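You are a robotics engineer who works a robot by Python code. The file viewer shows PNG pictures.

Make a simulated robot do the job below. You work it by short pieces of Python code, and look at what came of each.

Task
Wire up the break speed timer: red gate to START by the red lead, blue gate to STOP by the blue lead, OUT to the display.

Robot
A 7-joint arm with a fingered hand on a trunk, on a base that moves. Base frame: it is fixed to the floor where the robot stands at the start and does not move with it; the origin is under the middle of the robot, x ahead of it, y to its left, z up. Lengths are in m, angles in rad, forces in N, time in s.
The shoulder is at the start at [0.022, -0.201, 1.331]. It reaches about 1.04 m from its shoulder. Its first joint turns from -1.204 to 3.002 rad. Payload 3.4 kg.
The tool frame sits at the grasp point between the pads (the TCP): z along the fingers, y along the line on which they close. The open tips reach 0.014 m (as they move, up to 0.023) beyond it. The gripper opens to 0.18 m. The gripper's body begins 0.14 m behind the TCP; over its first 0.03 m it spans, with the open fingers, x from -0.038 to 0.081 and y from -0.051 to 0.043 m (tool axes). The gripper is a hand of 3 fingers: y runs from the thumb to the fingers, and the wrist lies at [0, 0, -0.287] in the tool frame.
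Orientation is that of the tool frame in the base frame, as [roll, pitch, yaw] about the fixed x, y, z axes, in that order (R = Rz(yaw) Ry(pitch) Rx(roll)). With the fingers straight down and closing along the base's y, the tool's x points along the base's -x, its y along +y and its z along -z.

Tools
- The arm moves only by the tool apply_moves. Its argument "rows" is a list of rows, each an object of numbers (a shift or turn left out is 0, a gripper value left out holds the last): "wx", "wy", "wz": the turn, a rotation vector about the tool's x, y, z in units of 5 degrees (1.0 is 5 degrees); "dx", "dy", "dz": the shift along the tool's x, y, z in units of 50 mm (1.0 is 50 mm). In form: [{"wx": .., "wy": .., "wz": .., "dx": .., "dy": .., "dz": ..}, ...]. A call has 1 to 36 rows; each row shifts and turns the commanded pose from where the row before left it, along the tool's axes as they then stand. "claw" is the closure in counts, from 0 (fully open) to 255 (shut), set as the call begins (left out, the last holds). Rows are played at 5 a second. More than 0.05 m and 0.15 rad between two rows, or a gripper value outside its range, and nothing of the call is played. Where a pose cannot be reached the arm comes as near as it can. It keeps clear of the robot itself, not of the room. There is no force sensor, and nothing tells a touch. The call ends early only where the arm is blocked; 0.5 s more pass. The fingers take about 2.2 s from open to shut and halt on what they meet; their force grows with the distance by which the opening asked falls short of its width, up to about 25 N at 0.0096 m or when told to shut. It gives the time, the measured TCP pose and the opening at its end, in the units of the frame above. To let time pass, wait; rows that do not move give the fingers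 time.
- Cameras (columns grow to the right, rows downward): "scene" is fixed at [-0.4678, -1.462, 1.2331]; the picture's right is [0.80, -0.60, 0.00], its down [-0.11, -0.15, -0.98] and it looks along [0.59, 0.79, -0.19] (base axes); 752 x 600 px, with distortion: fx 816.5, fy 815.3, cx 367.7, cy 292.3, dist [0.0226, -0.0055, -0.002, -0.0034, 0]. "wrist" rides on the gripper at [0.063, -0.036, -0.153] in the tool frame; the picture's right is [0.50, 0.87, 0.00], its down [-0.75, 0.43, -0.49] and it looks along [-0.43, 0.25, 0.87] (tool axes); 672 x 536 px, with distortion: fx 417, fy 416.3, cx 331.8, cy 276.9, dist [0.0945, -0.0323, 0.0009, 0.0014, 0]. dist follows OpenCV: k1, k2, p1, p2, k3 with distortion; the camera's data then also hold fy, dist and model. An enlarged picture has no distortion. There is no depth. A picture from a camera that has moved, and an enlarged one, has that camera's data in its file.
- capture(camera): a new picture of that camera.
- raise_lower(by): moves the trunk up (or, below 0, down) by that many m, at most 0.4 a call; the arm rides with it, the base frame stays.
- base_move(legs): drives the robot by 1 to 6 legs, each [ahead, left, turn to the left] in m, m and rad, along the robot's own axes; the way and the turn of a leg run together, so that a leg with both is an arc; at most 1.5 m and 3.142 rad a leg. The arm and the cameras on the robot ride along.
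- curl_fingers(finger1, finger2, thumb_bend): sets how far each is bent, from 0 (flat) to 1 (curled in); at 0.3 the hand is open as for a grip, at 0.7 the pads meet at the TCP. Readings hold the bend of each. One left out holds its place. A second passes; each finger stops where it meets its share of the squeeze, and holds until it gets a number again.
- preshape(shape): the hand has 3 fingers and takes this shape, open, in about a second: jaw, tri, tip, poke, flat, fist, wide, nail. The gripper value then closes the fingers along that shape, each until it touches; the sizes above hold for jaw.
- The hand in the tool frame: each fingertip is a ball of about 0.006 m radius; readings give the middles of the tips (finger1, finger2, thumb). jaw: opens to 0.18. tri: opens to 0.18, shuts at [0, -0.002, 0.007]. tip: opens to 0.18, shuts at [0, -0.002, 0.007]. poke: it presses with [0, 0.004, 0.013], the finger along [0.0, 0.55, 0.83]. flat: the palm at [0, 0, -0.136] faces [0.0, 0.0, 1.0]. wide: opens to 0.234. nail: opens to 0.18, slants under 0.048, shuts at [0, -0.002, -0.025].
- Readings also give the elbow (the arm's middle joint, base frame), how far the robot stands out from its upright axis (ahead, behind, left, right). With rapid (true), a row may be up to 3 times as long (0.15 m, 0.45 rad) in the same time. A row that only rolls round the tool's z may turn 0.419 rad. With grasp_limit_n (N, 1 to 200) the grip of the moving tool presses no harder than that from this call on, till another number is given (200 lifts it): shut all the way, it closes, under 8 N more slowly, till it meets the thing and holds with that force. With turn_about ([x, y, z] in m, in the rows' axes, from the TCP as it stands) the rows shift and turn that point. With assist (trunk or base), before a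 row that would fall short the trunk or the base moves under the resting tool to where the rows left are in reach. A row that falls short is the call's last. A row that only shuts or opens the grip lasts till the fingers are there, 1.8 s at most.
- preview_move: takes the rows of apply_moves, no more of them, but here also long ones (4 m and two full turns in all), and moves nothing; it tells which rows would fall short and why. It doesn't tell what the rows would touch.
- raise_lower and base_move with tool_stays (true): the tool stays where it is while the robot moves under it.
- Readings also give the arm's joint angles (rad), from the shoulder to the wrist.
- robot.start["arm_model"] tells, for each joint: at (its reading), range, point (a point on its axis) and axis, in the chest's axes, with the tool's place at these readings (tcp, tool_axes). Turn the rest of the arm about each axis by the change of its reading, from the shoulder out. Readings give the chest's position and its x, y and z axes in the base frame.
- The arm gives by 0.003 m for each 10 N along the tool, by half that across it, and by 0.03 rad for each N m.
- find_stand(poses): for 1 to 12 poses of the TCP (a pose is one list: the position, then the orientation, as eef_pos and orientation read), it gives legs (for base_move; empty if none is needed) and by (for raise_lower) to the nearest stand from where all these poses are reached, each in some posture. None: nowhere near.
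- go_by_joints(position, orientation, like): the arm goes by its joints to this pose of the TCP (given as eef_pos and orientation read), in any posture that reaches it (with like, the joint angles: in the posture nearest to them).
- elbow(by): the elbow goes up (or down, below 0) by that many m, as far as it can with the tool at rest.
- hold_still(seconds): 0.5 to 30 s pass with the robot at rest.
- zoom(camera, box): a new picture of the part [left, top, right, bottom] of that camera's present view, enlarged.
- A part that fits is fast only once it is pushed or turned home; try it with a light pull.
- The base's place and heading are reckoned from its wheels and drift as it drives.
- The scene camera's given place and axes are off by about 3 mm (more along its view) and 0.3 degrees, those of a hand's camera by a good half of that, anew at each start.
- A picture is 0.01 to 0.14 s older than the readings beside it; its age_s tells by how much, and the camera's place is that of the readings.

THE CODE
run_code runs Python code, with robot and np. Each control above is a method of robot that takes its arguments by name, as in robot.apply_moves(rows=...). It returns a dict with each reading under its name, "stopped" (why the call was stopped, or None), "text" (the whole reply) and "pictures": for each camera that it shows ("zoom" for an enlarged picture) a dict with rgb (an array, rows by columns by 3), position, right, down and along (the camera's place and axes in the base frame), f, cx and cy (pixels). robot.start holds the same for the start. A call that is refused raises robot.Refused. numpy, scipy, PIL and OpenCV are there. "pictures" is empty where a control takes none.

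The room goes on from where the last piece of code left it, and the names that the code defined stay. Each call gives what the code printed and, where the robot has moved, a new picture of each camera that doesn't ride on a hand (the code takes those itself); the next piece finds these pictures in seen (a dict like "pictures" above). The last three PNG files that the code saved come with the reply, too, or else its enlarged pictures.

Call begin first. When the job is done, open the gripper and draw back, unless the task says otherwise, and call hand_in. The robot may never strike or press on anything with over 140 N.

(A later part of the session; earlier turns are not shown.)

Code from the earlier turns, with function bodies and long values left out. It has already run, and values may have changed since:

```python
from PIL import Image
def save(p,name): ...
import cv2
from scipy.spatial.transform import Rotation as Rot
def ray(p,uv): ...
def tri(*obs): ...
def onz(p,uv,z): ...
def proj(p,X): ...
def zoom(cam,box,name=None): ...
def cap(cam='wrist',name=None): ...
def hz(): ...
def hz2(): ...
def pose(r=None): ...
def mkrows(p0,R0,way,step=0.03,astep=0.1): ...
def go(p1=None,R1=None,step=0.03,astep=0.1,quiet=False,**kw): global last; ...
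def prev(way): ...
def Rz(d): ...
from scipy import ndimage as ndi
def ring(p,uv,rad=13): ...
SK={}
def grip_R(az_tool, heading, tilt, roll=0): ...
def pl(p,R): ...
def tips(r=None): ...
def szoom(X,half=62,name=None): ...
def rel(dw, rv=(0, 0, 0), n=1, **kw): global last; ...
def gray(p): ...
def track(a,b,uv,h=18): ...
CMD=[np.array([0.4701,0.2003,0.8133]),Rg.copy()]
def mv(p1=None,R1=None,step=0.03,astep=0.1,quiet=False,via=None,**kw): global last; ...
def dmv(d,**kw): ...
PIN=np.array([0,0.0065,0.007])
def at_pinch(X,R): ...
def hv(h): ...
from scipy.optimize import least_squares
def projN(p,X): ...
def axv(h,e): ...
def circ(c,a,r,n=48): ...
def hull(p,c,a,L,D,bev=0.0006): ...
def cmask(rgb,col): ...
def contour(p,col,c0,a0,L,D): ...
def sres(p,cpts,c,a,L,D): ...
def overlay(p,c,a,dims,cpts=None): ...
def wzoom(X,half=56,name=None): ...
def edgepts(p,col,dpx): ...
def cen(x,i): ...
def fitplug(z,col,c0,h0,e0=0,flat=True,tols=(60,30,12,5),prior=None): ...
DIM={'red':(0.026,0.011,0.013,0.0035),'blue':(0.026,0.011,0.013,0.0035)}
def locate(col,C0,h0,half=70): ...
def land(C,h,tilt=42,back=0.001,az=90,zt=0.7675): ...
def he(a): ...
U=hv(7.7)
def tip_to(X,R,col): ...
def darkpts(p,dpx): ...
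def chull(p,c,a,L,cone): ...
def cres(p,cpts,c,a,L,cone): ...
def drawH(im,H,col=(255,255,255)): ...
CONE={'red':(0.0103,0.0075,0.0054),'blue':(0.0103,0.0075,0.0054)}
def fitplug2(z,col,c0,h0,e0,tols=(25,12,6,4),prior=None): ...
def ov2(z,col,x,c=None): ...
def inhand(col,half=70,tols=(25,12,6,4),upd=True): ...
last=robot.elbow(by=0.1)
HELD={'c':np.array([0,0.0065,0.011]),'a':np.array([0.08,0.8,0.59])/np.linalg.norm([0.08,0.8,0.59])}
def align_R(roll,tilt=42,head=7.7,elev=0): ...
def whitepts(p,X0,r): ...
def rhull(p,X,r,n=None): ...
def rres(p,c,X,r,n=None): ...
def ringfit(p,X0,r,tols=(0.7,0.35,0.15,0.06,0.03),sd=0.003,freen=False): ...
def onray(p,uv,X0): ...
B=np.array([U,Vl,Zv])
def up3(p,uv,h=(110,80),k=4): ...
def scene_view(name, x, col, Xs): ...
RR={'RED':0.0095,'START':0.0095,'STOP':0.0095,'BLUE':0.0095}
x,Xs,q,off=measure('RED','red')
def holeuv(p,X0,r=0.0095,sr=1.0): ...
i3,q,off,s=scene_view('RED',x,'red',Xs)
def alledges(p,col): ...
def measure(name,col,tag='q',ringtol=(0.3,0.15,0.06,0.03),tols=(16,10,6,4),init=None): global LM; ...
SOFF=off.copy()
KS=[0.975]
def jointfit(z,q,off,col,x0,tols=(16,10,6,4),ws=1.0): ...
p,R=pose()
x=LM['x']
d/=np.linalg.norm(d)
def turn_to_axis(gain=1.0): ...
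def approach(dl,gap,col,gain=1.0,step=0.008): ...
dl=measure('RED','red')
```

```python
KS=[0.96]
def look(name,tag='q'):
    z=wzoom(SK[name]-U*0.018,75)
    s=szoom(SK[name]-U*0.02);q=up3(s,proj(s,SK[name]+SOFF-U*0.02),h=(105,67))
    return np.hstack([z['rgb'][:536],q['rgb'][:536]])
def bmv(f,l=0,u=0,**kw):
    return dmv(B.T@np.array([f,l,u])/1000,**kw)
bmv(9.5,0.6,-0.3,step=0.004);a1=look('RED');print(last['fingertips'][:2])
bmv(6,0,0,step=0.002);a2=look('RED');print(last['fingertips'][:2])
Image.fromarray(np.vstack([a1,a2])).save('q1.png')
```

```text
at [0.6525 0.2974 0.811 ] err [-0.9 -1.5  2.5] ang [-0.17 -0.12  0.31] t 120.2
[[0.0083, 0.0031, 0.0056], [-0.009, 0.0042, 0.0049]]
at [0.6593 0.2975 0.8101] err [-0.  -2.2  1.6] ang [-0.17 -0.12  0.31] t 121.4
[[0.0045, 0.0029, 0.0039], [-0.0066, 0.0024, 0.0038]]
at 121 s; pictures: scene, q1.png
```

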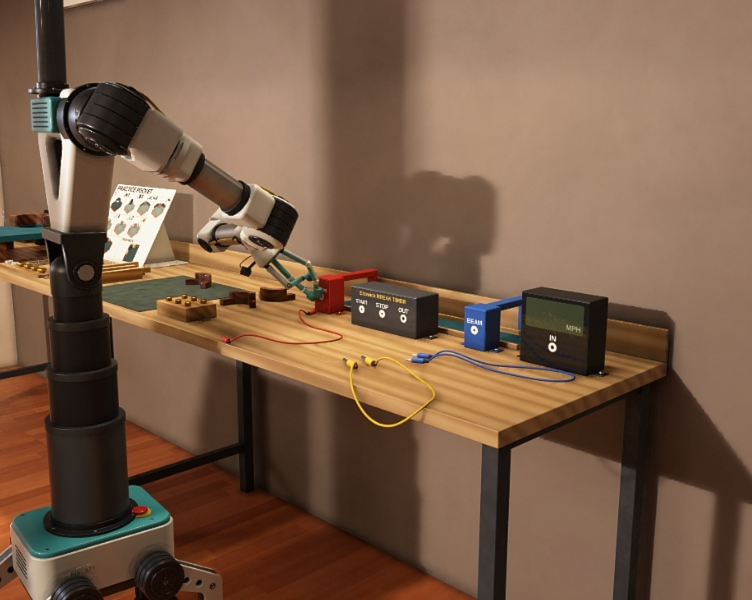

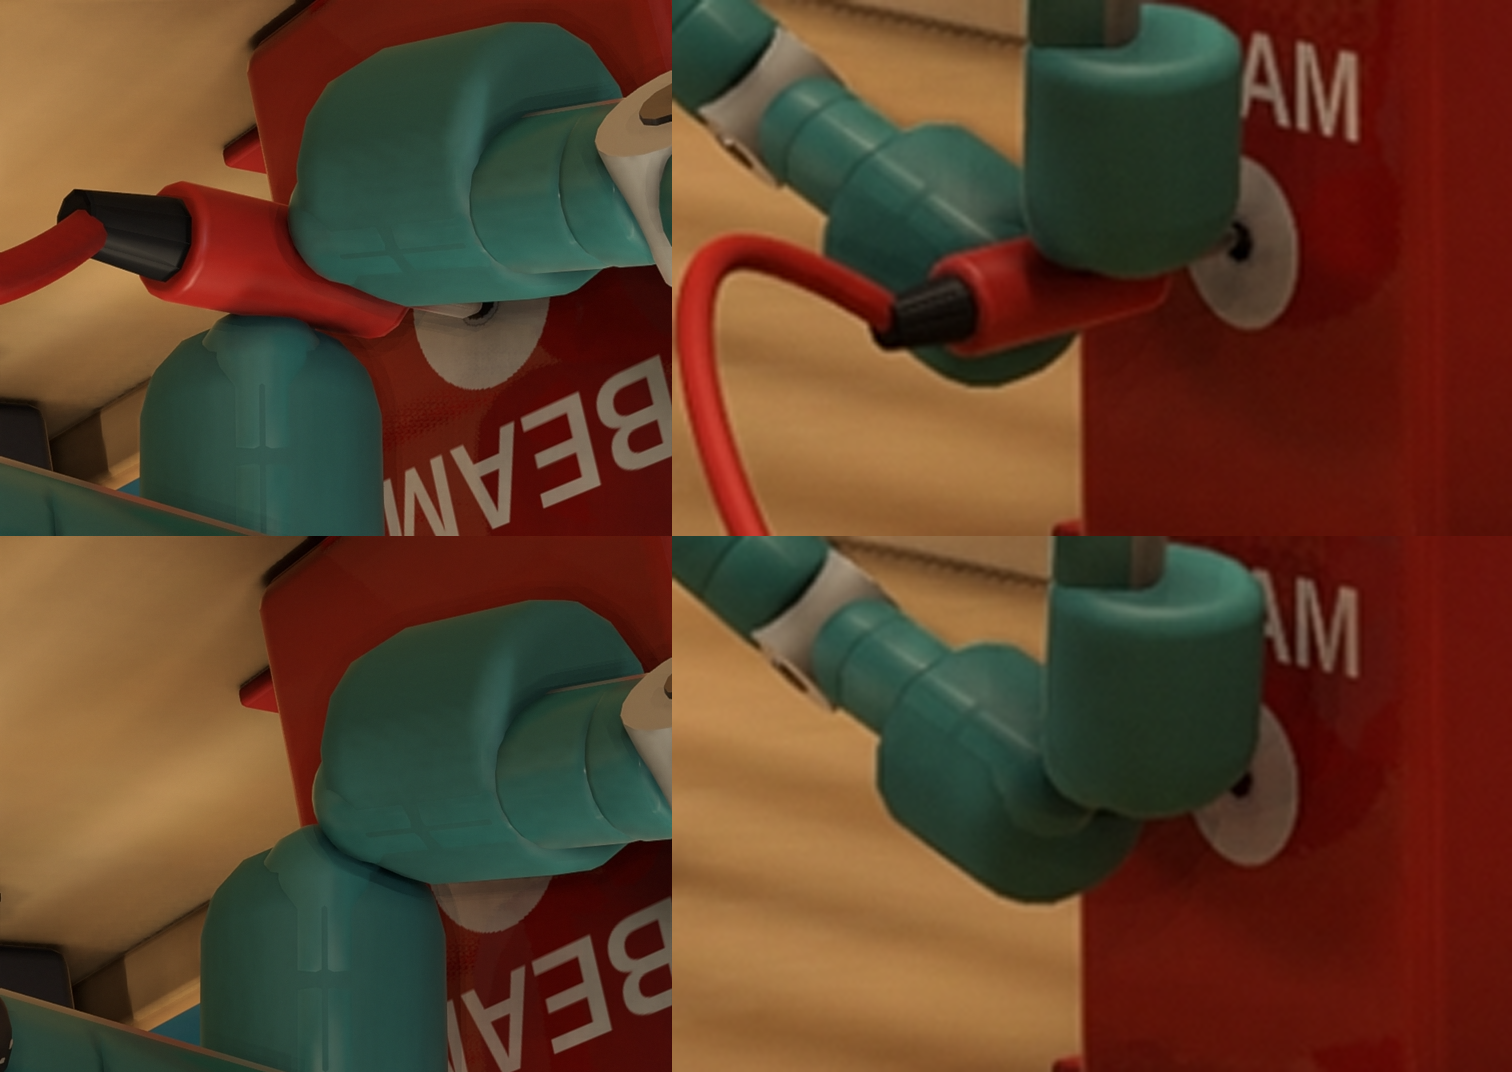

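```python
bmv(-50,0,25,step=0.015)
last=robot.curl_fingers(finger1=0.645,finger2=0.645)
mv(at_pinch([0.58,0.26,0.88],grip_R(90,20,25)),grip_R(90,20,25))
cap('wrist','q1.png')
zoom('scene',[205,270,365,385],'q2.png');
```

```text
at [0.6099 0.293  0.837 ] err [0.1 0.  3.5] ang [-0.17 -0.12  0.31] t 122.8
at [0.5705 0.2556 0.8848] err [-1.2 -1.4  1.2] ang [-0.17 -0.38  0.01] t 125.8
at 126 s; pictures: scene, q1.png, q2.png
```

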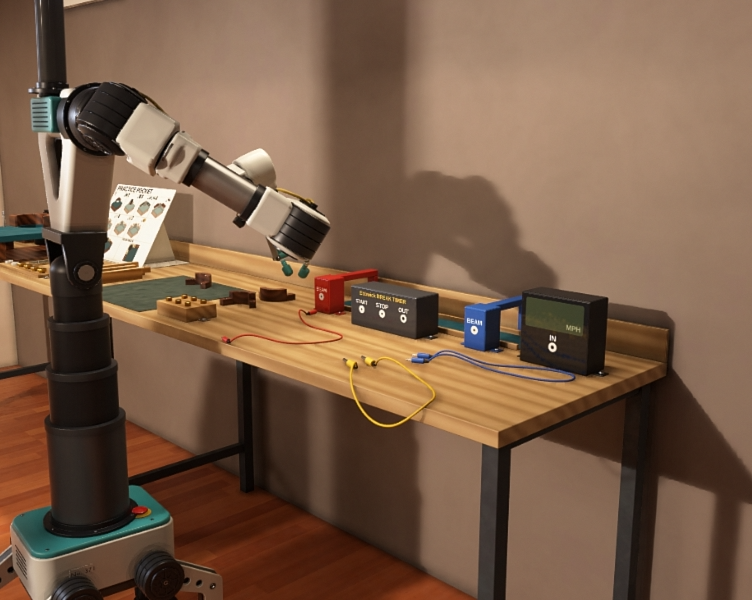

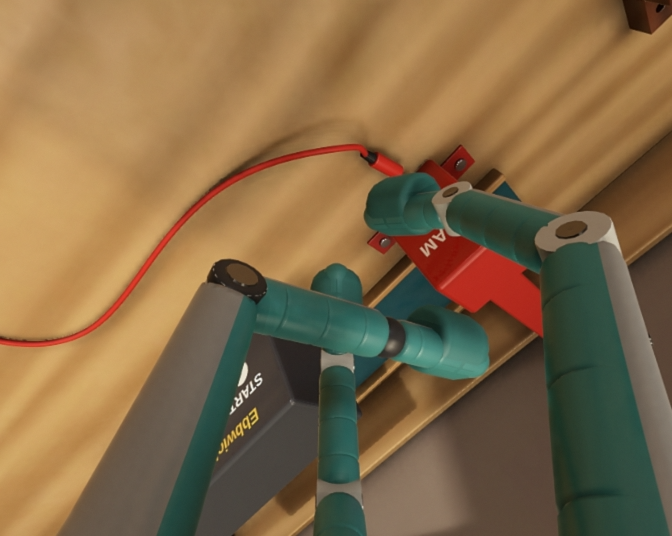

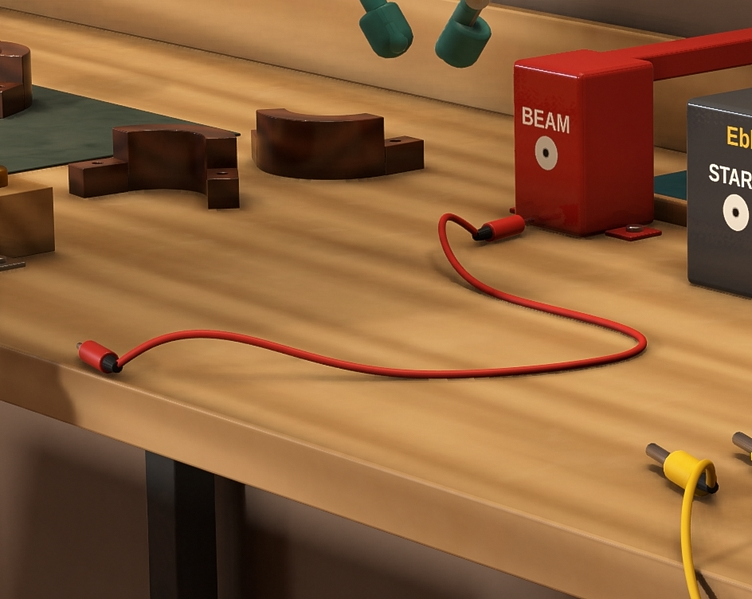

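```python
Rg=grip_R(90,95,35)
T=at_pinch([0.375,0.17,0.83],Rg)
prev([([0.45,0.2,0.88],Rg),(T,Rg)])
mv(T,Rg,via=[([0.45,0.2,0.88],Rg)])
print(last['joint angles'],last['elbow'])
wp=cap('wrist','q1.png')
```

```text
every row is in reach
fingertips at the last pose, as now bent (base frame): [[0.359, 0.171, 0.833], [0.393, 0.175, 0.832], [0.375, 0.182, 0.896]]
at [0.3774 0.1609 0.8348] err [1.6 0.2 2.8] ang [-0.16 -0.3  -0.1 ] t 130.1
[0.826, 1.197, -1.332, 2.48, 1.274, -0.934, -0.48] [0.1978, -0.306, 1.1366]
at 130 s; pictures: scene, q1.png
```

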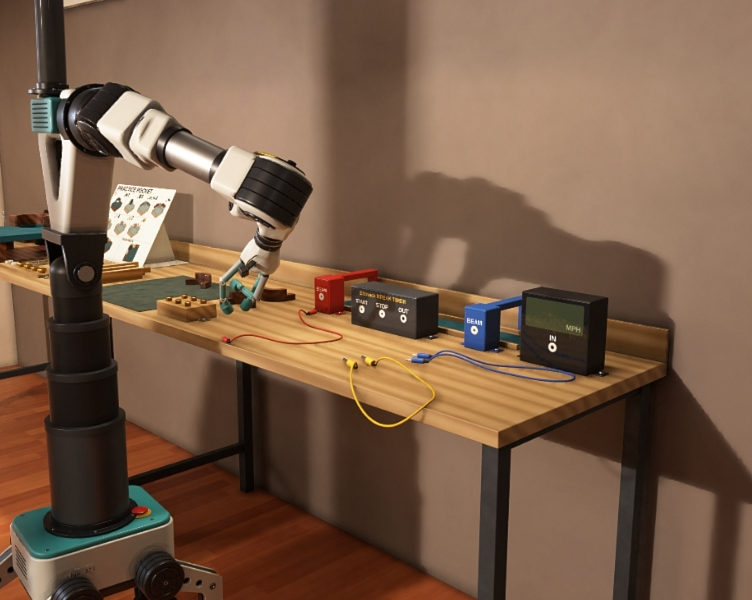

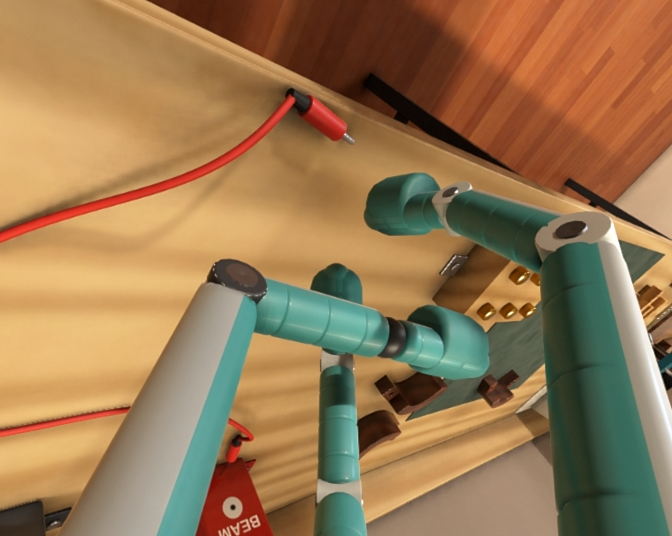

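```python
C=onz(wp,(324,117),0.767);d=onz(wp,(352,141),0.767)-onz(wp,(292,94),0.767);h=he(d)[0];print(C,h)
x,r,z,c=locate('red',C,h);print(x,r)
Image.fromarray(overlay(z,x[:3],axv(x[3],x[4]),DIM['red'],c)).save('q1.png')
for uv in [(145,0),(300,76),(420,130),(560,192)]:
    X=onz(wp,uv,0.7615);print(X,X@U)
print('plug',x[:3]@U)
```

```text
[0.3467 0.1775 0.767 ] 85.25499778952108
[ 0.3479  0.1768  0.7677 85.4782  0.0031] 0.3972577425572865
[0.3466 0.0912 0.7615] 0.35570901712648734
[0.3379 0.158  0.7615] 0.35602437837503587
[0.3248 0.2489 0.7615] 0.3552381679869465
[0.2954 0.4669 0.7615] 0.35530309724170567
plug 0.36840240112178074
at 130 s; pictures: q1.png
```

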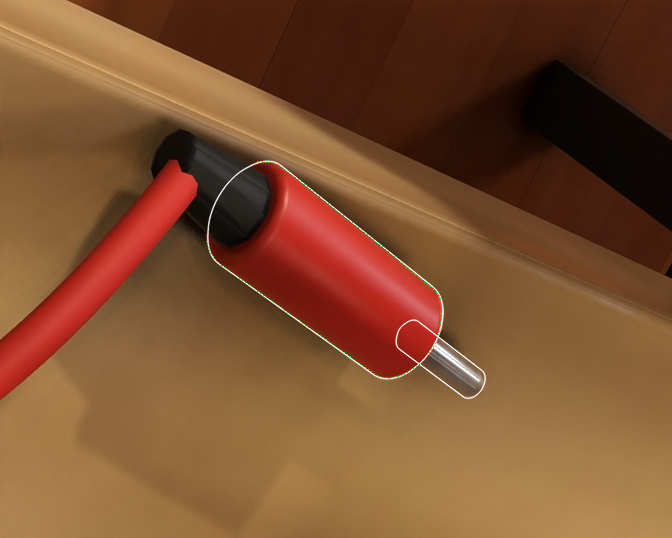

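```python
for uv in [(0,38),(440,222),(660,318)]:
    X=onz(z,uv,0.7615);print(X,X@U)
C=x[:3].copy();h=x[3]
last=robot.base_move(legs=[[-0.08,0.06,0.0]],tool_stays=True);print(last['stopped'],last['robot x, y, heading'],last['eef_pos'],last['joint angles'])
CMD[:]=list(pose())
Rg=grip_R(90,h,42,-22)
T=at_pinch(C,Rg)
Ri=grip_R(90,7.7,42,-30)
prev([(T+[0,0,0.03],Rg),(T,Rg),(T+[0.03,0,0.05],Rg),(at_pinch(SK['START']-U*0.06,Ri),Ri),(at_pinch(SK['START']-U*0.016,Ri),Ri)])
```

```text
[0.3458 0.1362 0.7615] 0.3609624801015803
[0.3379 0.1907 0.7615] 0.36039283300122343
[0.3329 0.2277 0.7615] 0.3604312776594528
None [-0.0422, 0.2995, 0.003] [0.3746, 0.1625, 0.835] [0.93, 1.199, -1.276, 2.232, 1.59, -0.984, -0.785]
every row is in reach
fingertips at the last pose, as now bent (base frame): [[0.662, 0.126, 0.798], [0.667, 0.096, 0.815], [0.662, 0.143, 0.862]]
at 133 s; pictures: scene
```

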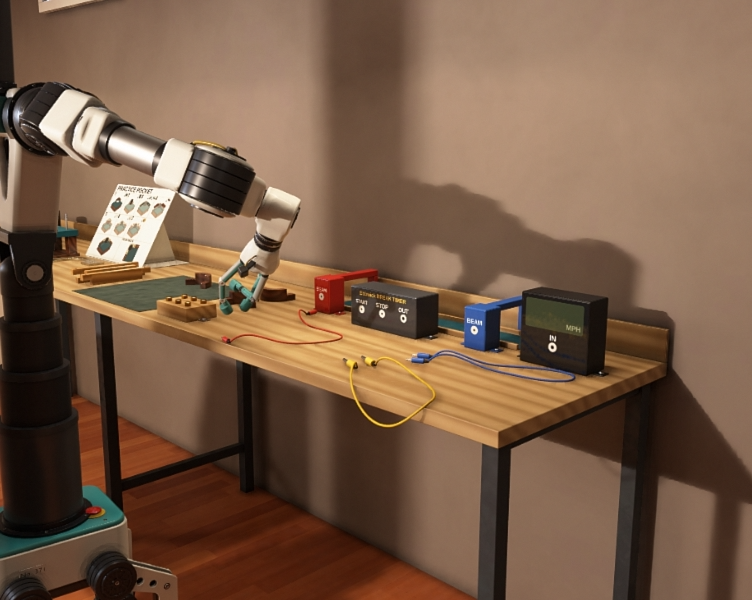

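```python
UPt=np.array([0,np.sin(np.radians(42)),-np.cos(np.radians(42))]);FWt=np.array([0,np.cos(np.radians(42)),np.sin(np.radians(42))])
mv(T+Rg@UPt*0.025,Rg,step=0.015)
x,r,z,c=locate('red',C,h);print(x,r)
C=x[:3].copy();h=x[3];Rg=grip_R(90,h,42,-22)
def want(C,R,fw,up,lat=0): # TCP so that plug centre is fw ahead of, and up above, the nominal pinch
    return C-R@(PIN+FWt*fw+UPt*up+np.array([lat,0,0]))
T=want(C-U*0.0025,Rg,0.002,0.0025)
p,_=pose();e=p-CMD[0]
mv(T+Rg@UPt*0.006-e*0.7,Rg,step=0.006)
p,_=pose();dmv((T-p),step=0.003)
x,r,z,c=locate('red',C,h);p,R=pose();ct=R.T@(x[:3]-p)-PIN;print(x,r,'lat',ct[0],'fw',ct@FWt,'up',ct@UPt,tips()[:2])
Image.fromarray(overlay(z,x[:3],axv(x[3],x[4]),DIM['red'],c)).save('q1.png')
s=szoom(C+SOFF,name='q2.png')
```

```text
at [0.3381 0.1686 0.7915] err [ 0.7  0.5 -0.1] ang [-0.    0.29  0.01] t 134.5
[ 0.3474  0.1797  0.7668 85.6489 -0.0026] 0.28261878474226876
at [0.344  0.1673 0.7697] err [ 2.1 -0.3 -1.3] ang [-0.    0.29 -0.16] t 135.9
at [0.3447 0.1676 0.7658] err [ 2.1 -0.6 -0.8] ang [-0.    0.29 -0.16] t 136.6
[ 0.3487  0.1816  0.7649 86.059   0.028 ] 0.5901268401730846 lat -0.002361858284177823 fw 0.004800021124281058 up -0.0010601292730738102 [[0.3297 0.1812 0.7607]
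 [0.3608 0.1787 0.7734]]
at 137 s; pictures: scene, q1.png, q2.png
```

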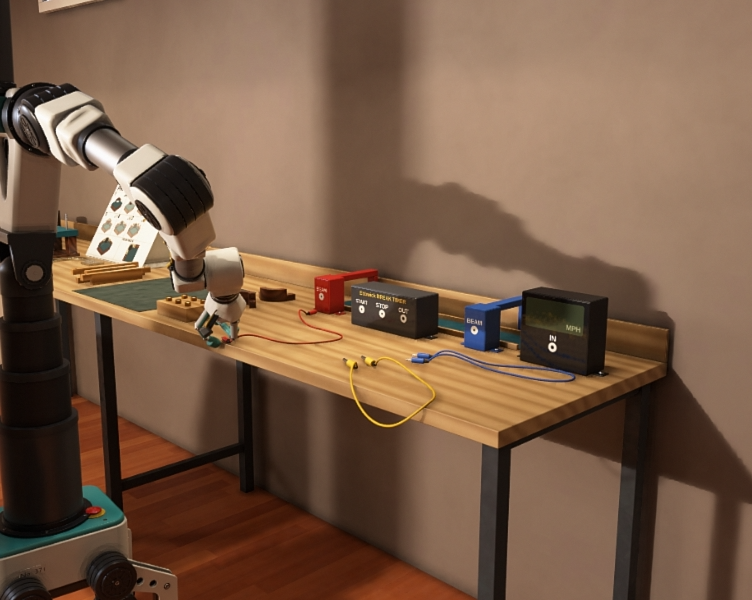

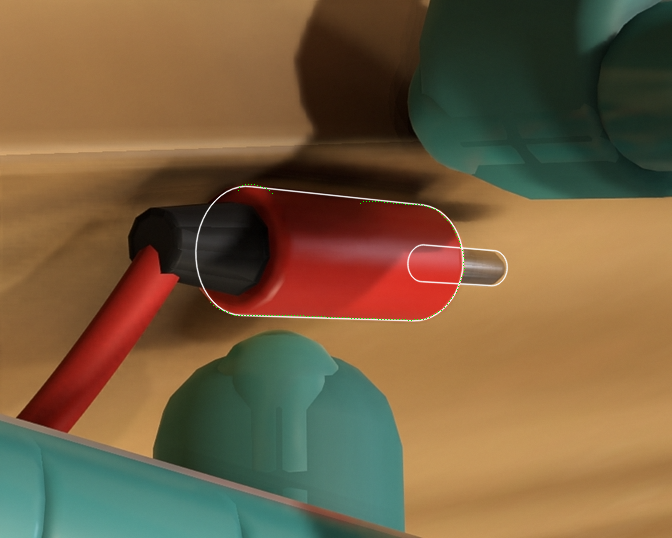

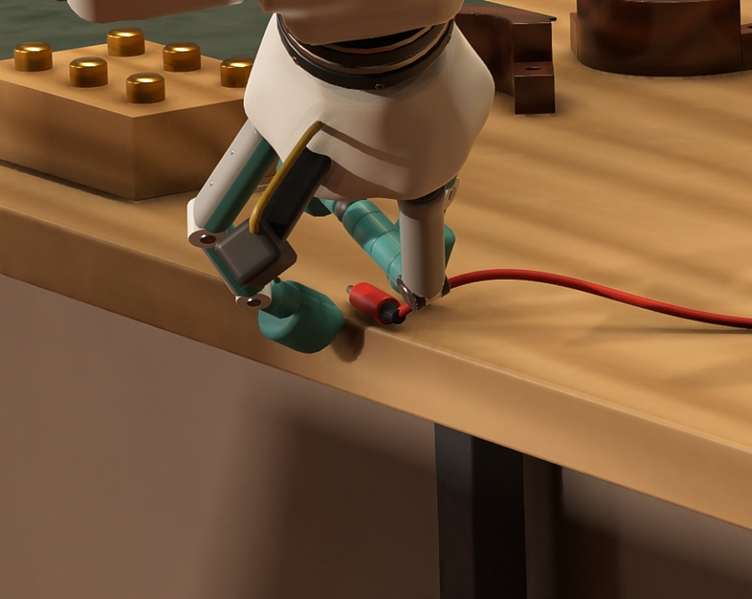

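```python
dmv([0,0.0005,-0.001])
last=robot.curl_fingers(finger1=0.75,finger2=0.75)
print(last['bend'],last['fingertips'][:2],last['eef_pos'],tips()[:2])
def gz(half=70):
    p,R=pose();return wzoom(p+R@np.array([0.0,0.006,0.007]),half)
ims=[gz()['rgb']]
dmv([0,0,0.008],step=0.003);print(last['bend'],last['fingertips'][:2]);ims.append(gz()['rgb'])
Image.fromarray(np.hstack(ims)).save('q1.png')
s=szoom(C+SOFF,name='q2.png')
```

```text
at [0.3441 0.169  0.7635] err [ 1.5  0.3 -2.1] ang [-0.    0.29 -0.16] t 137.1
[0.67, 0.7, 1.0] [[0.0117, 0.0064, 0.0057], [-0.0067, 0.0038, 0.0041]] [0.3437, 0.169, 0.7638] [[0.3335 0.1784 0.7595]
 [0.3505 0.1741 0.7658]]
at [0.3441 0.1689 0.772 ] err [ 1.5  0.2 -1.6] ang [-0.    0.29 -0.16] t 139.6
[0.68, 0.7, 1.0] [[0.0107, 0.006, 0.0042], [-0.0071, 0.0017, 0.004]]
at 140 s; pictures: scene, q1.png, q2.png
```

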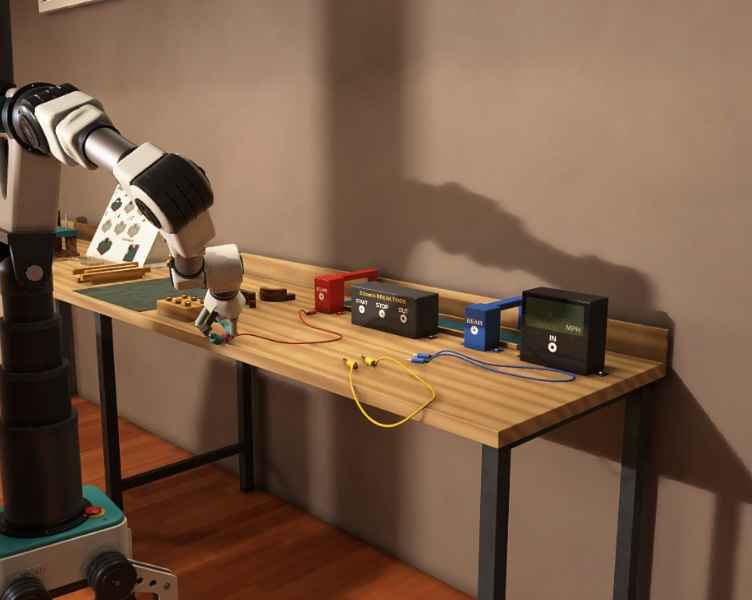

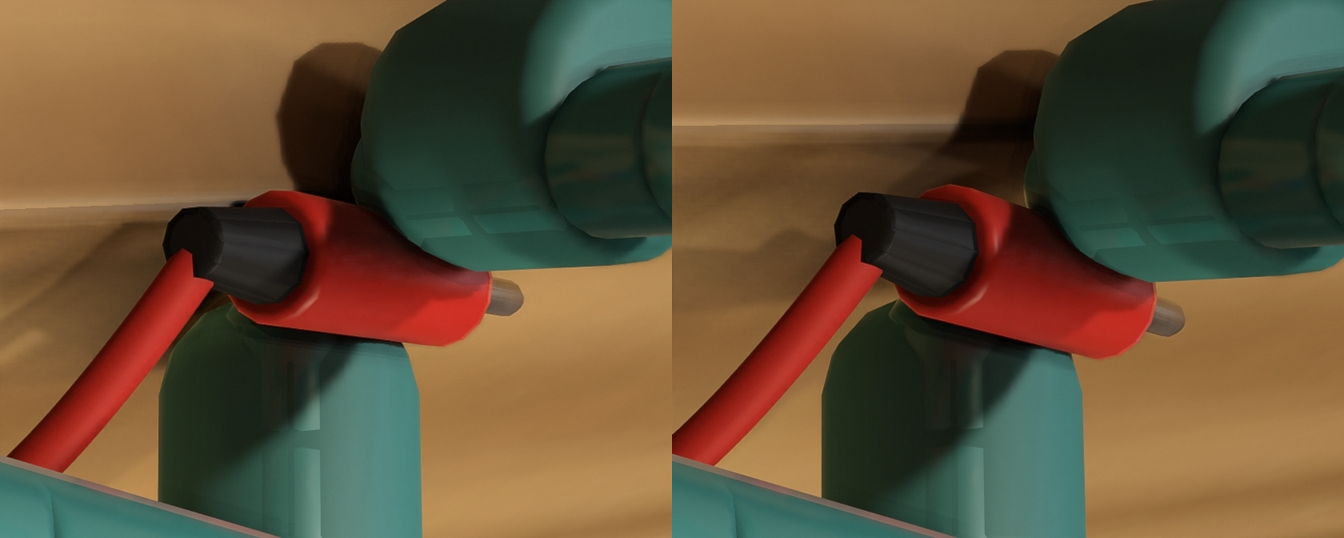

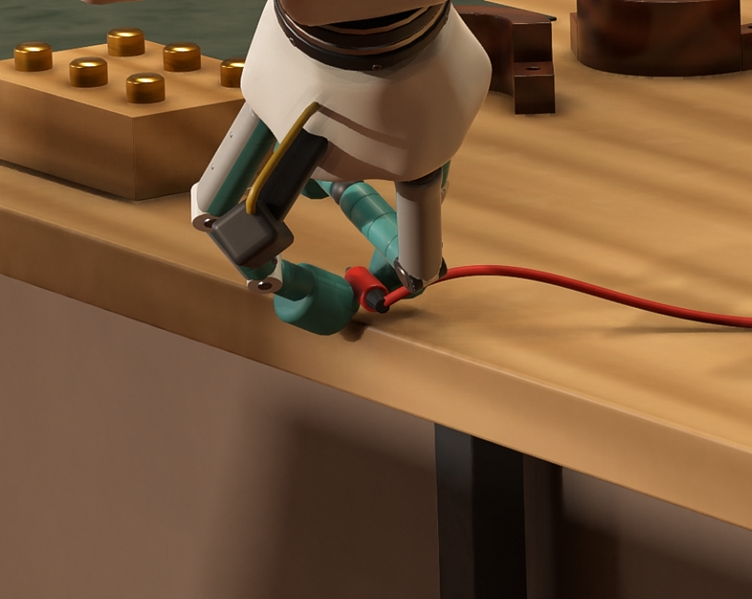

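```python
R2=grip_R(90,60,42,-10)
mv([0.46,0.17,0.785],R2,step=0.012,astep=0.07,via=[(CMD[0]+[0.005,0,0.012],CMD[1])])
print(last['bend'],last['fingertips'][:2]);ims=[gz()['rgb']]
for F in [10,15]:
    last=robot.apply_moves(rows=[{}],grasp_limit_n=F)
    last=robot.hold_still(seconds=0.5)
    print(F,last['bend'],last['fingertips'][:2]);ims.append(gz()['rgb'])
Image.fromarray(np.hstack(ims)).resize((1700,454)).save('q1.png')
```

```text
at [0.4611 0.1685 0.7828] err [ 1.1 -1.5 -2.2] ang [-0.17 -0.13 -0.13] t 142.6
[0.68, 0.7, 1.0] [[0.0119, 0.0058, 0.0047], [-0.0071, 0.0017, 0.004]]
10 [0.68, 0.7, 1.0] [[0.0119, 0.0058, 0.0047], [-0.0072, 0.0007, 0.004]]
15 [0.68, 0.7, 1.0] [[0.0119, 0.0058, 0.0047], [-0.0072, 0.0002, 0.0041]]
at 144 s; pictures: scene, q1.png
```

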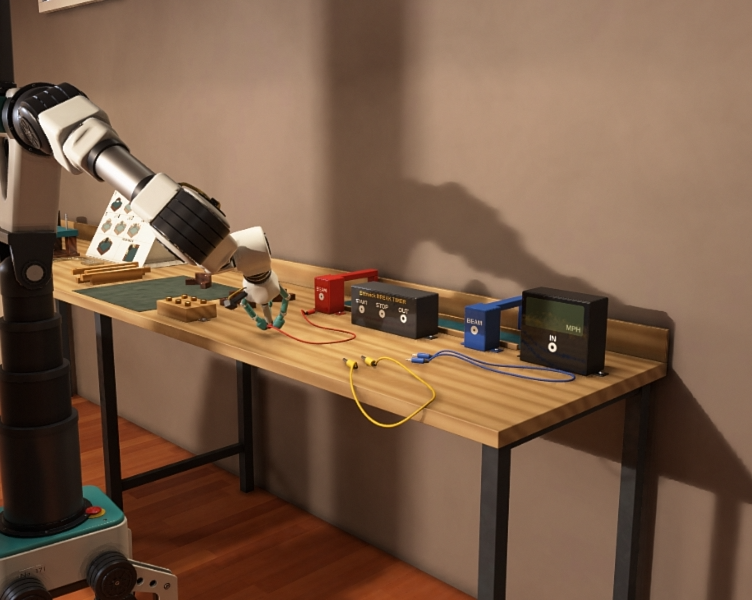

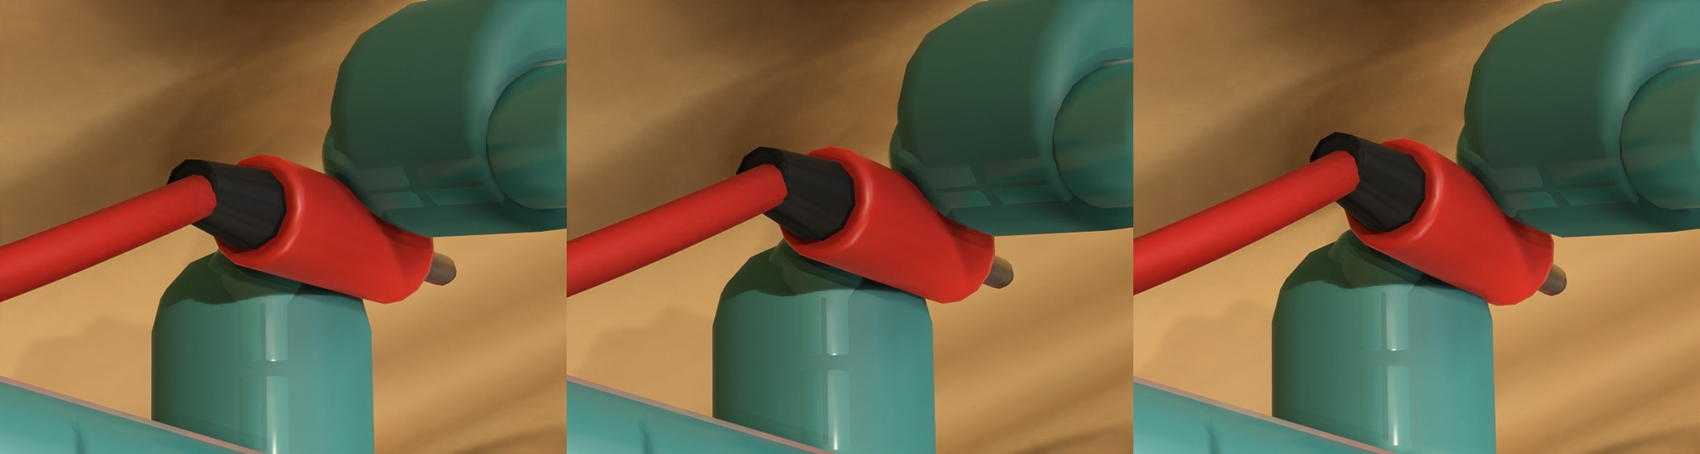

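```python
ims=[]
last=robot.hold_still(seconds=2)
print(last['bend'],last['fingertips'][:2]);ims.append(gz()['rgb'])
last=robot.apply_moves(rows=[{}],grasp_limit_n=8)
last=robot.curl_fingers(finger1=0.70)
print(last['bend'],last['fingertips'][:2]);ims.append(gz()['rgb'])
last=robot.hold_still(seconds=1)
print(last['bend'],last['fingertips'][:2]);ims.append(gz()['rgb'])
Image.fromarray(np.hstack(ims)).resize((1700,454)).save('q1.png')
p,R=pose();s=szoom(p+SOFF,name='q2.png')
```

```text
[0.68, 0.7, 1.0] [[0.0119, 0.0058, 0.0047], [-0.0072, 0.0002, 0.0041]]
[0.66, 0.71, 1.0] [[0.011, 0.0078, 0.0088], [-0.0052, -0.0028, 0.004]]
[0.66, 0.71, 1.0] [[0.0102, 0.0076, 0.0098], [-0.0052, -0.0028, 0.004]]
at 149 s; pictures: scene, q1.png, q2.png
```

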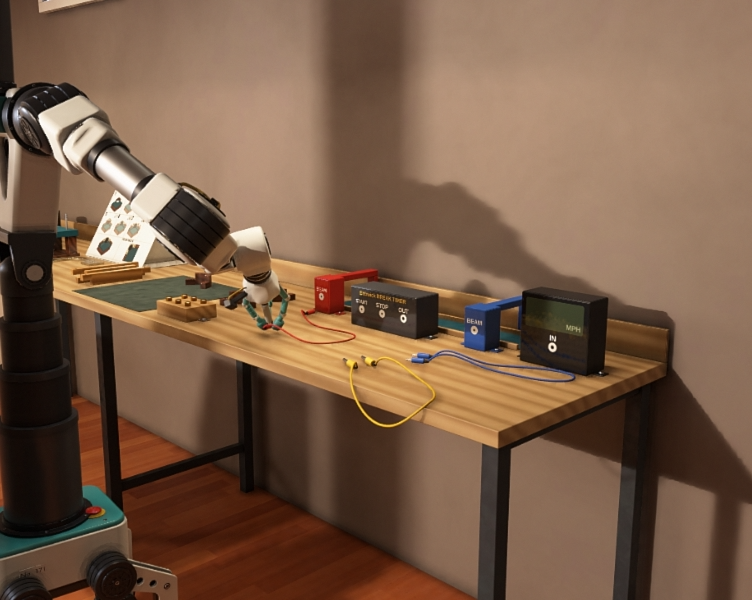

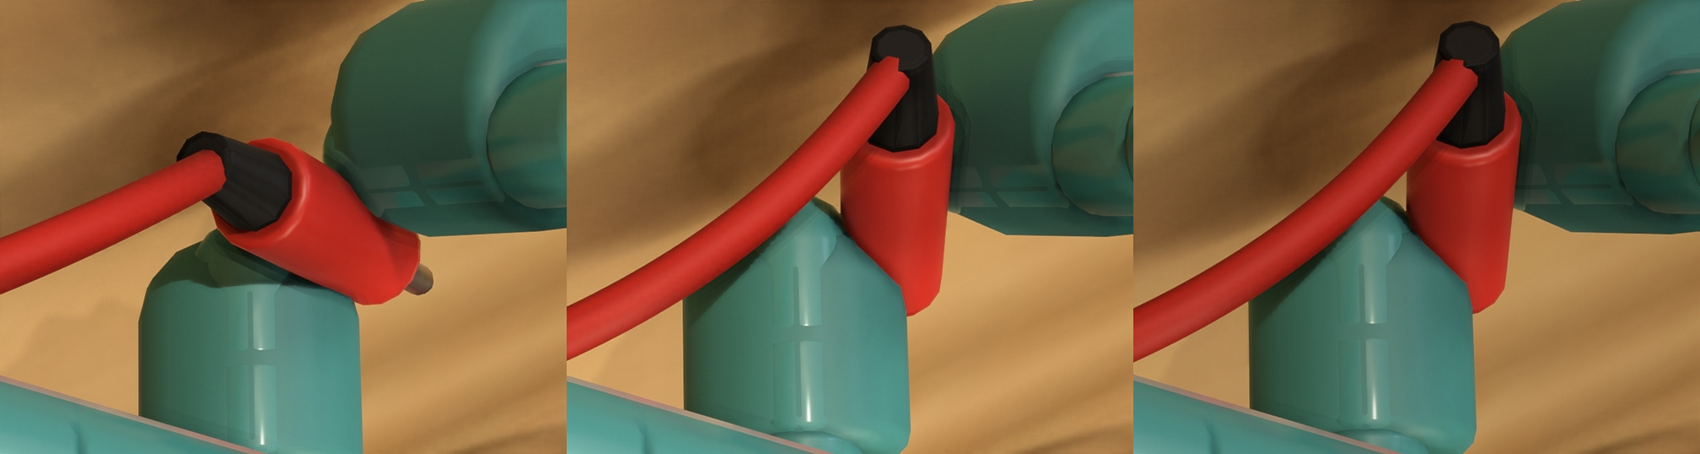

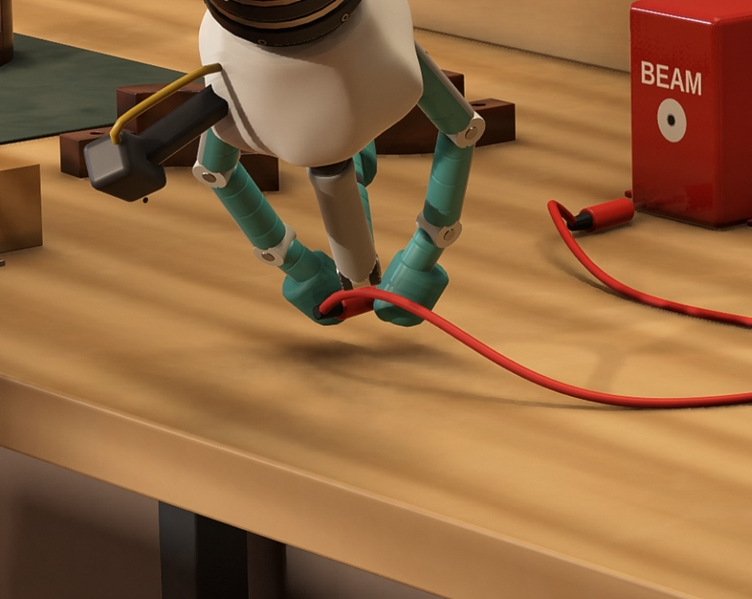

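```python
mv([0.395,0.17,0.78],grip_R(90,55,42,0),step=0.012,astep=0.06)
print(last['bend'],last['fingertips'][:2]);ims=[gz()['rgb']]
dmv([0,0,-0.007],step=0.003)
last=robot.curl_fingers(finger1=0.63,finger2=0.63)
ims.append(gz()['rgb'])
dmv([0,0,0.06],step=0.012)
Image.fromarray(np.hstack(ims)).save('q1.png')
wp=cap('wrist','q2.png')
zoom('scene',[205,270,365,385],'q3.png');
```

```text
at [0.396  0.1695 0.7796] err [ 1.  -0.5 -0.4] ang [ 0.03 -0.02 -0.1 ] t 150.5
[0.66, 0.71, 1.0] [[0.0102, 0.0076, 0.0098], [-0.0052, -0.0028, 0.004]]
at [0.3955 0.1677 0.7735] err [ 0.5 -2.3  0.5] ang [ 0.03 -0.02 -0.1 ] t 151.6
at [0.3949 0.1704 0.8326] err [-0.1  0.4 -0.4] ang [ 0.03 -0.02 -0.1 ] t 154.2
at 154 s; pictures: scene, q1.png, q2.png, q3.png
```

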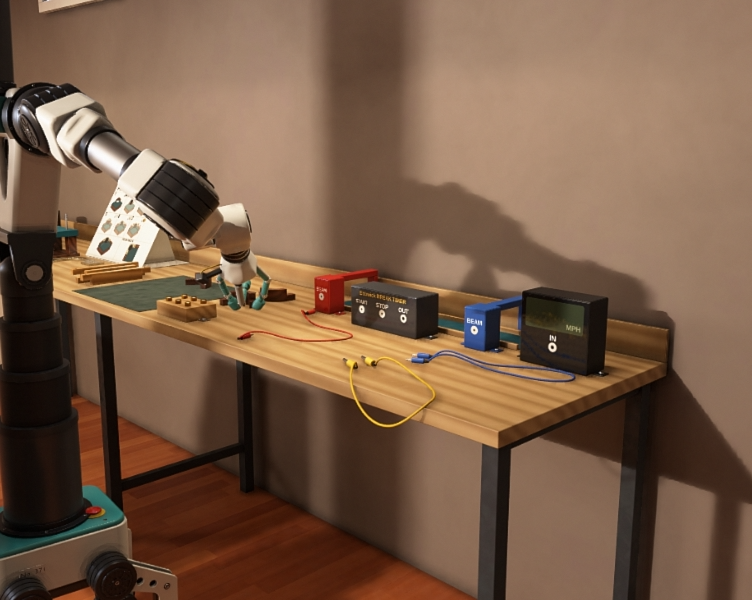

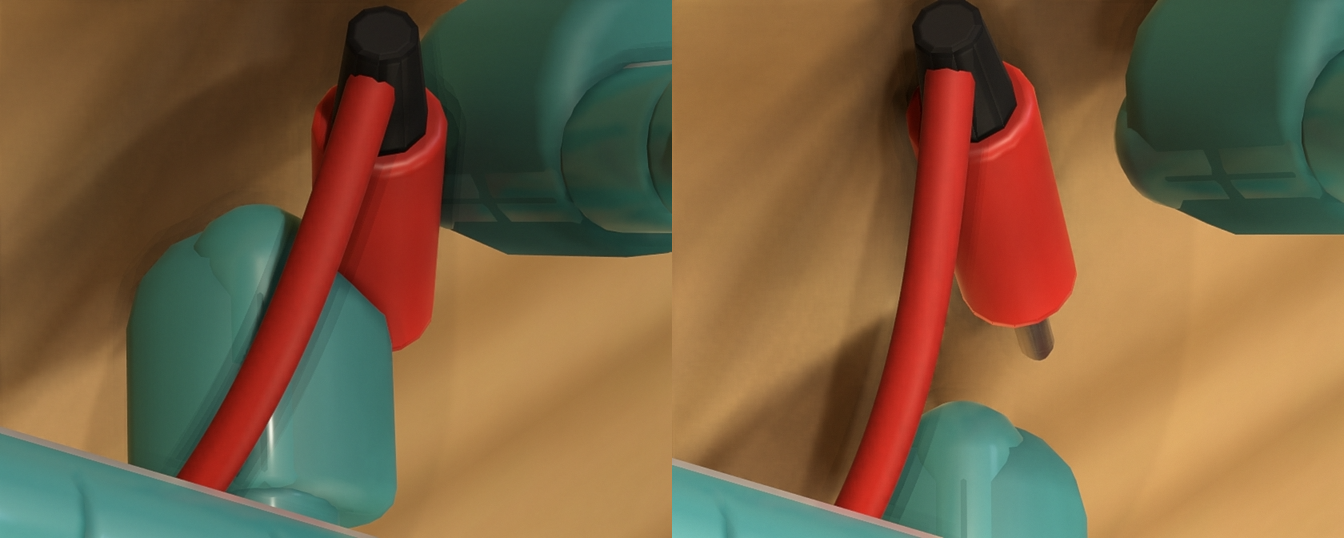

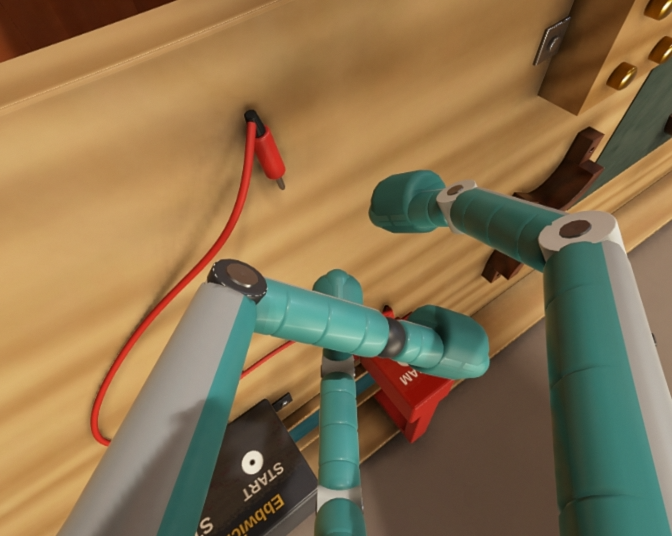

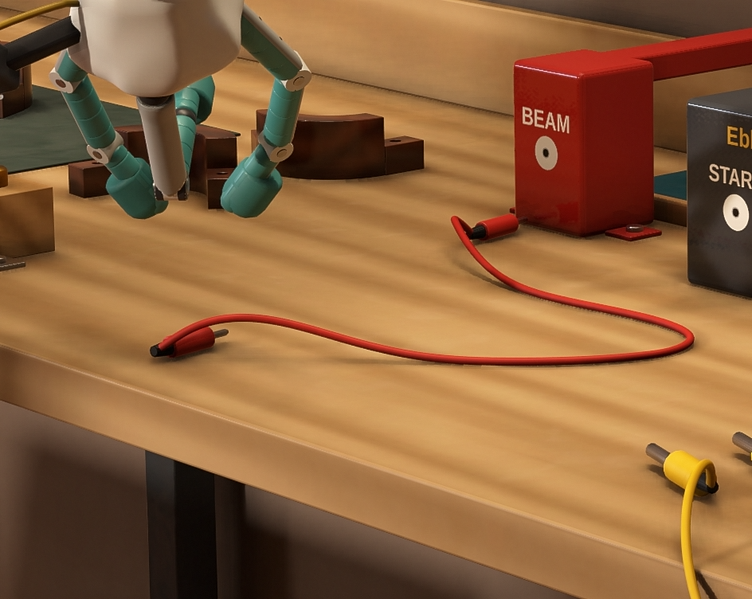

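```python
C=onz(wp,(270,155),0.767);d=onz(wp,(282,187),0.767)-onz(wp,(251,118),0.767);h=he(d)[0];print(C,h)
x,r,z,c=locate('red',C,h);print(x,r,'from edge',x[:3]@U-0.3605)
for uv in [(0,108),(150,55),(270,8)]: print(onz(wp,uv,0.7615)@U)
C=x[:3].copy();h=x[3]
Rg=grip_R(90,48,45)
mv(at_pinch(np.r_[C[:2],0.90],Rg),Rg)
last=robot.curl_fingers(thumb_bend=0.5);last=robot.curl_fingers(thumb_bend=0.0);last=robot.curl_fingers(thumb_bend=0.0)
print(last['bend'],last['fingertips'],tips(),tips()@U)
zoom('scene',[150,220,330,380],'q2.png');cap('wrist','q1.png');
```

```text
[0.3983 0.1825 0.767 ] 16.27289623239767
[ 0.3958  0.1805  0.7681 16.3979  0.021 ] 0.9023586293192523 from edge 0.05592412803614322
0.36007011688289176
0.36105335655284376
0.3614574194435721
at [0.39   0.1739 0.8991] err [ 0.6  0.5 -1.3] ang [ 0.21 -0.04 -0.03] t 157.4
[0.63, 0.63, 0.37] [[0.0193, 0.0108, 0.0075], [-0.0187, 0.0108, 0.0072], [0.0, -0.063, 0.0118]] [[0.3838 0.1958 0.9015]
 [0.4119 0.1702 0.9016]
 [0.3653 0.1466 0.8461]] [0.4066 0.431  0.3816]
at 162 s; pictures: scene, q2.png, q1.png
```

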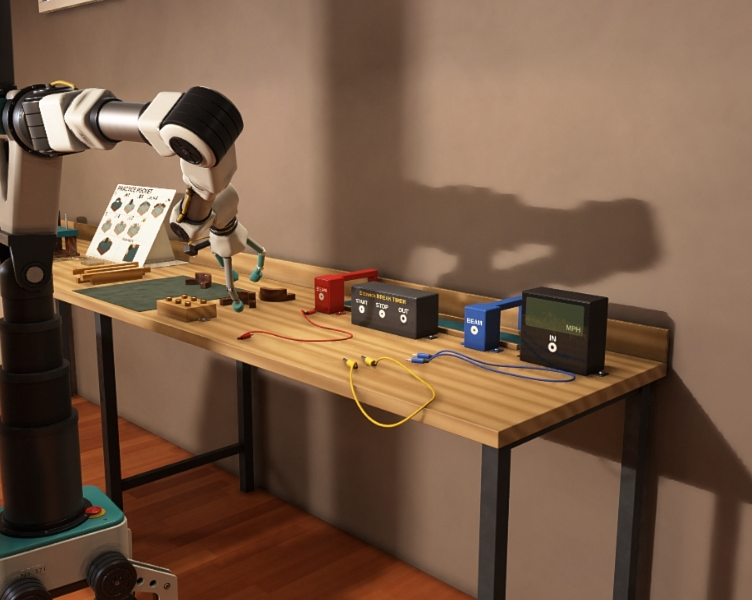

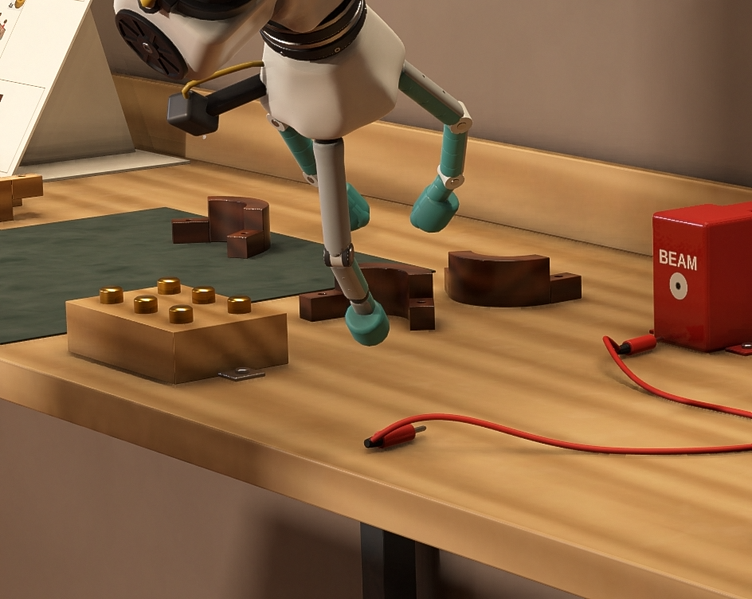

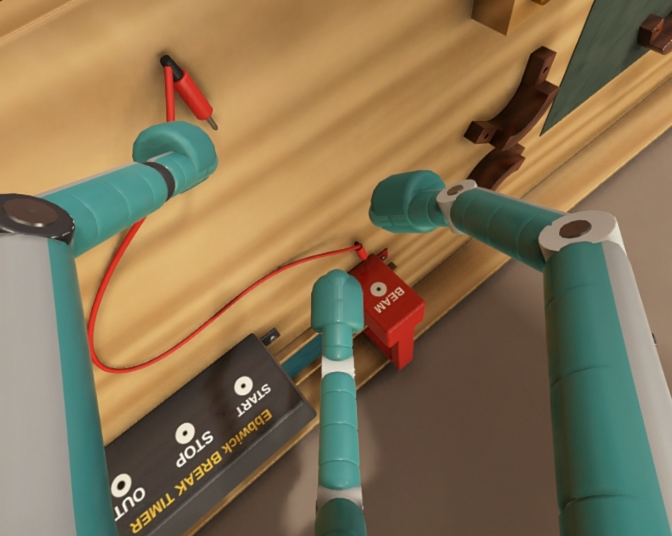

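```python
for i in range(3):
    last=robot.hold_still(seconds=1);print(last['bend'],last['fingertips'][2],tips()[2],tips()[2]@U)
zoom('scene',[150,220,330,380],'q2.png');
```

```text
[0.63, 0.63, 0.33] [-0.0001, -0.093, 0.0061] [0.3485 0.1279 0.8288] 0.36246645380565695
[0.63, 0.63, 0.27] [-0.0005, -0.1212, -0.006] [0.3297 0.1065 0.8174] 0.3409945070255381
[0.63, 0.63, 0.12] [-0.0002, -0.1318, -0.0119] [0.3217 0.098  0.814 ] 0.3319019658828397
at 165 s; pictures: scene, q2.png
```

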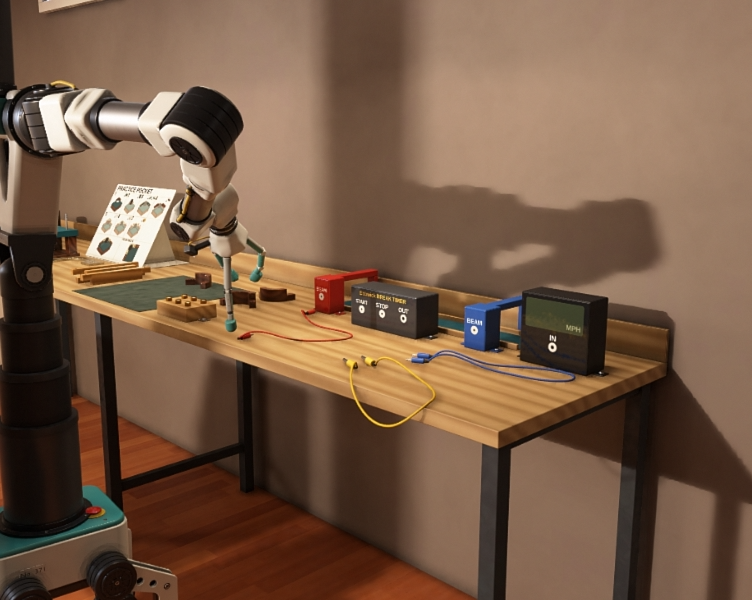

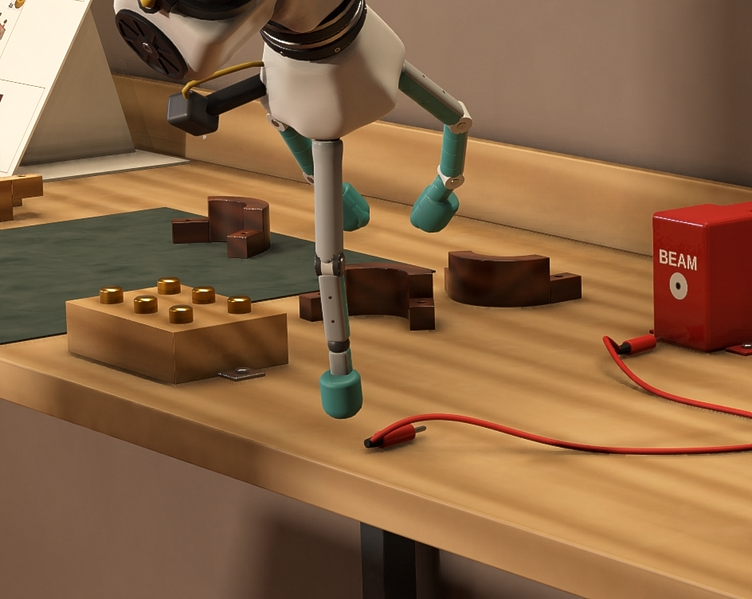

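```python
last=robot.apply_moves(rows=[{}],grasp_limit_n=6)
last=robot.curl_fingers(finger1=0.615,finger2=0.615)
mv(at_pinch(np.r_[C[:2],0.80],Rg),Rg,step=0.02)
print(tips(),last['joint angles'])
land(C,48,tilt=45,back=0.0,zt=0.770)
ims=[gz(80)['rgb']]
last=robot.curl_fingers(finger1=0.665,finger2=0.665);print(last['bend'],last['fingertips'])
ims.append(gz(80)['rgb'])
Image.fromarray(np.hstack(ims)).save('q1.png')
zoom('scene',[170,260,320,380],'q2.png');
```

```text
at [0.389  0.1736 0.8014] err [-0.4  0.2  1. ] ang [ 0.21 -0.04 -0.03] t 168.9
[[0.3816 0.1999 0.8054]
 [0.4149 0.169  0.8057]
 [0.3161 0.0937 0.7139]] [1.23, 1.281, -2.18, 2.285, -0.192, -0.414, 1.23]
at [0.3898 0.1735 0.771 ] err [ 0.4  0.  -0.6] ang [ 0.21 -0.04 -0.03] t 171.8
[0.66, 0.65, 0.01] [[0.0134, 0.0081, 0.0082], [-0.0137, 0.0082, 0.0066], [0.0005, -0.1383, -0.0151]]
at 173 s; pictures: scene, q1.png, q2.png
```

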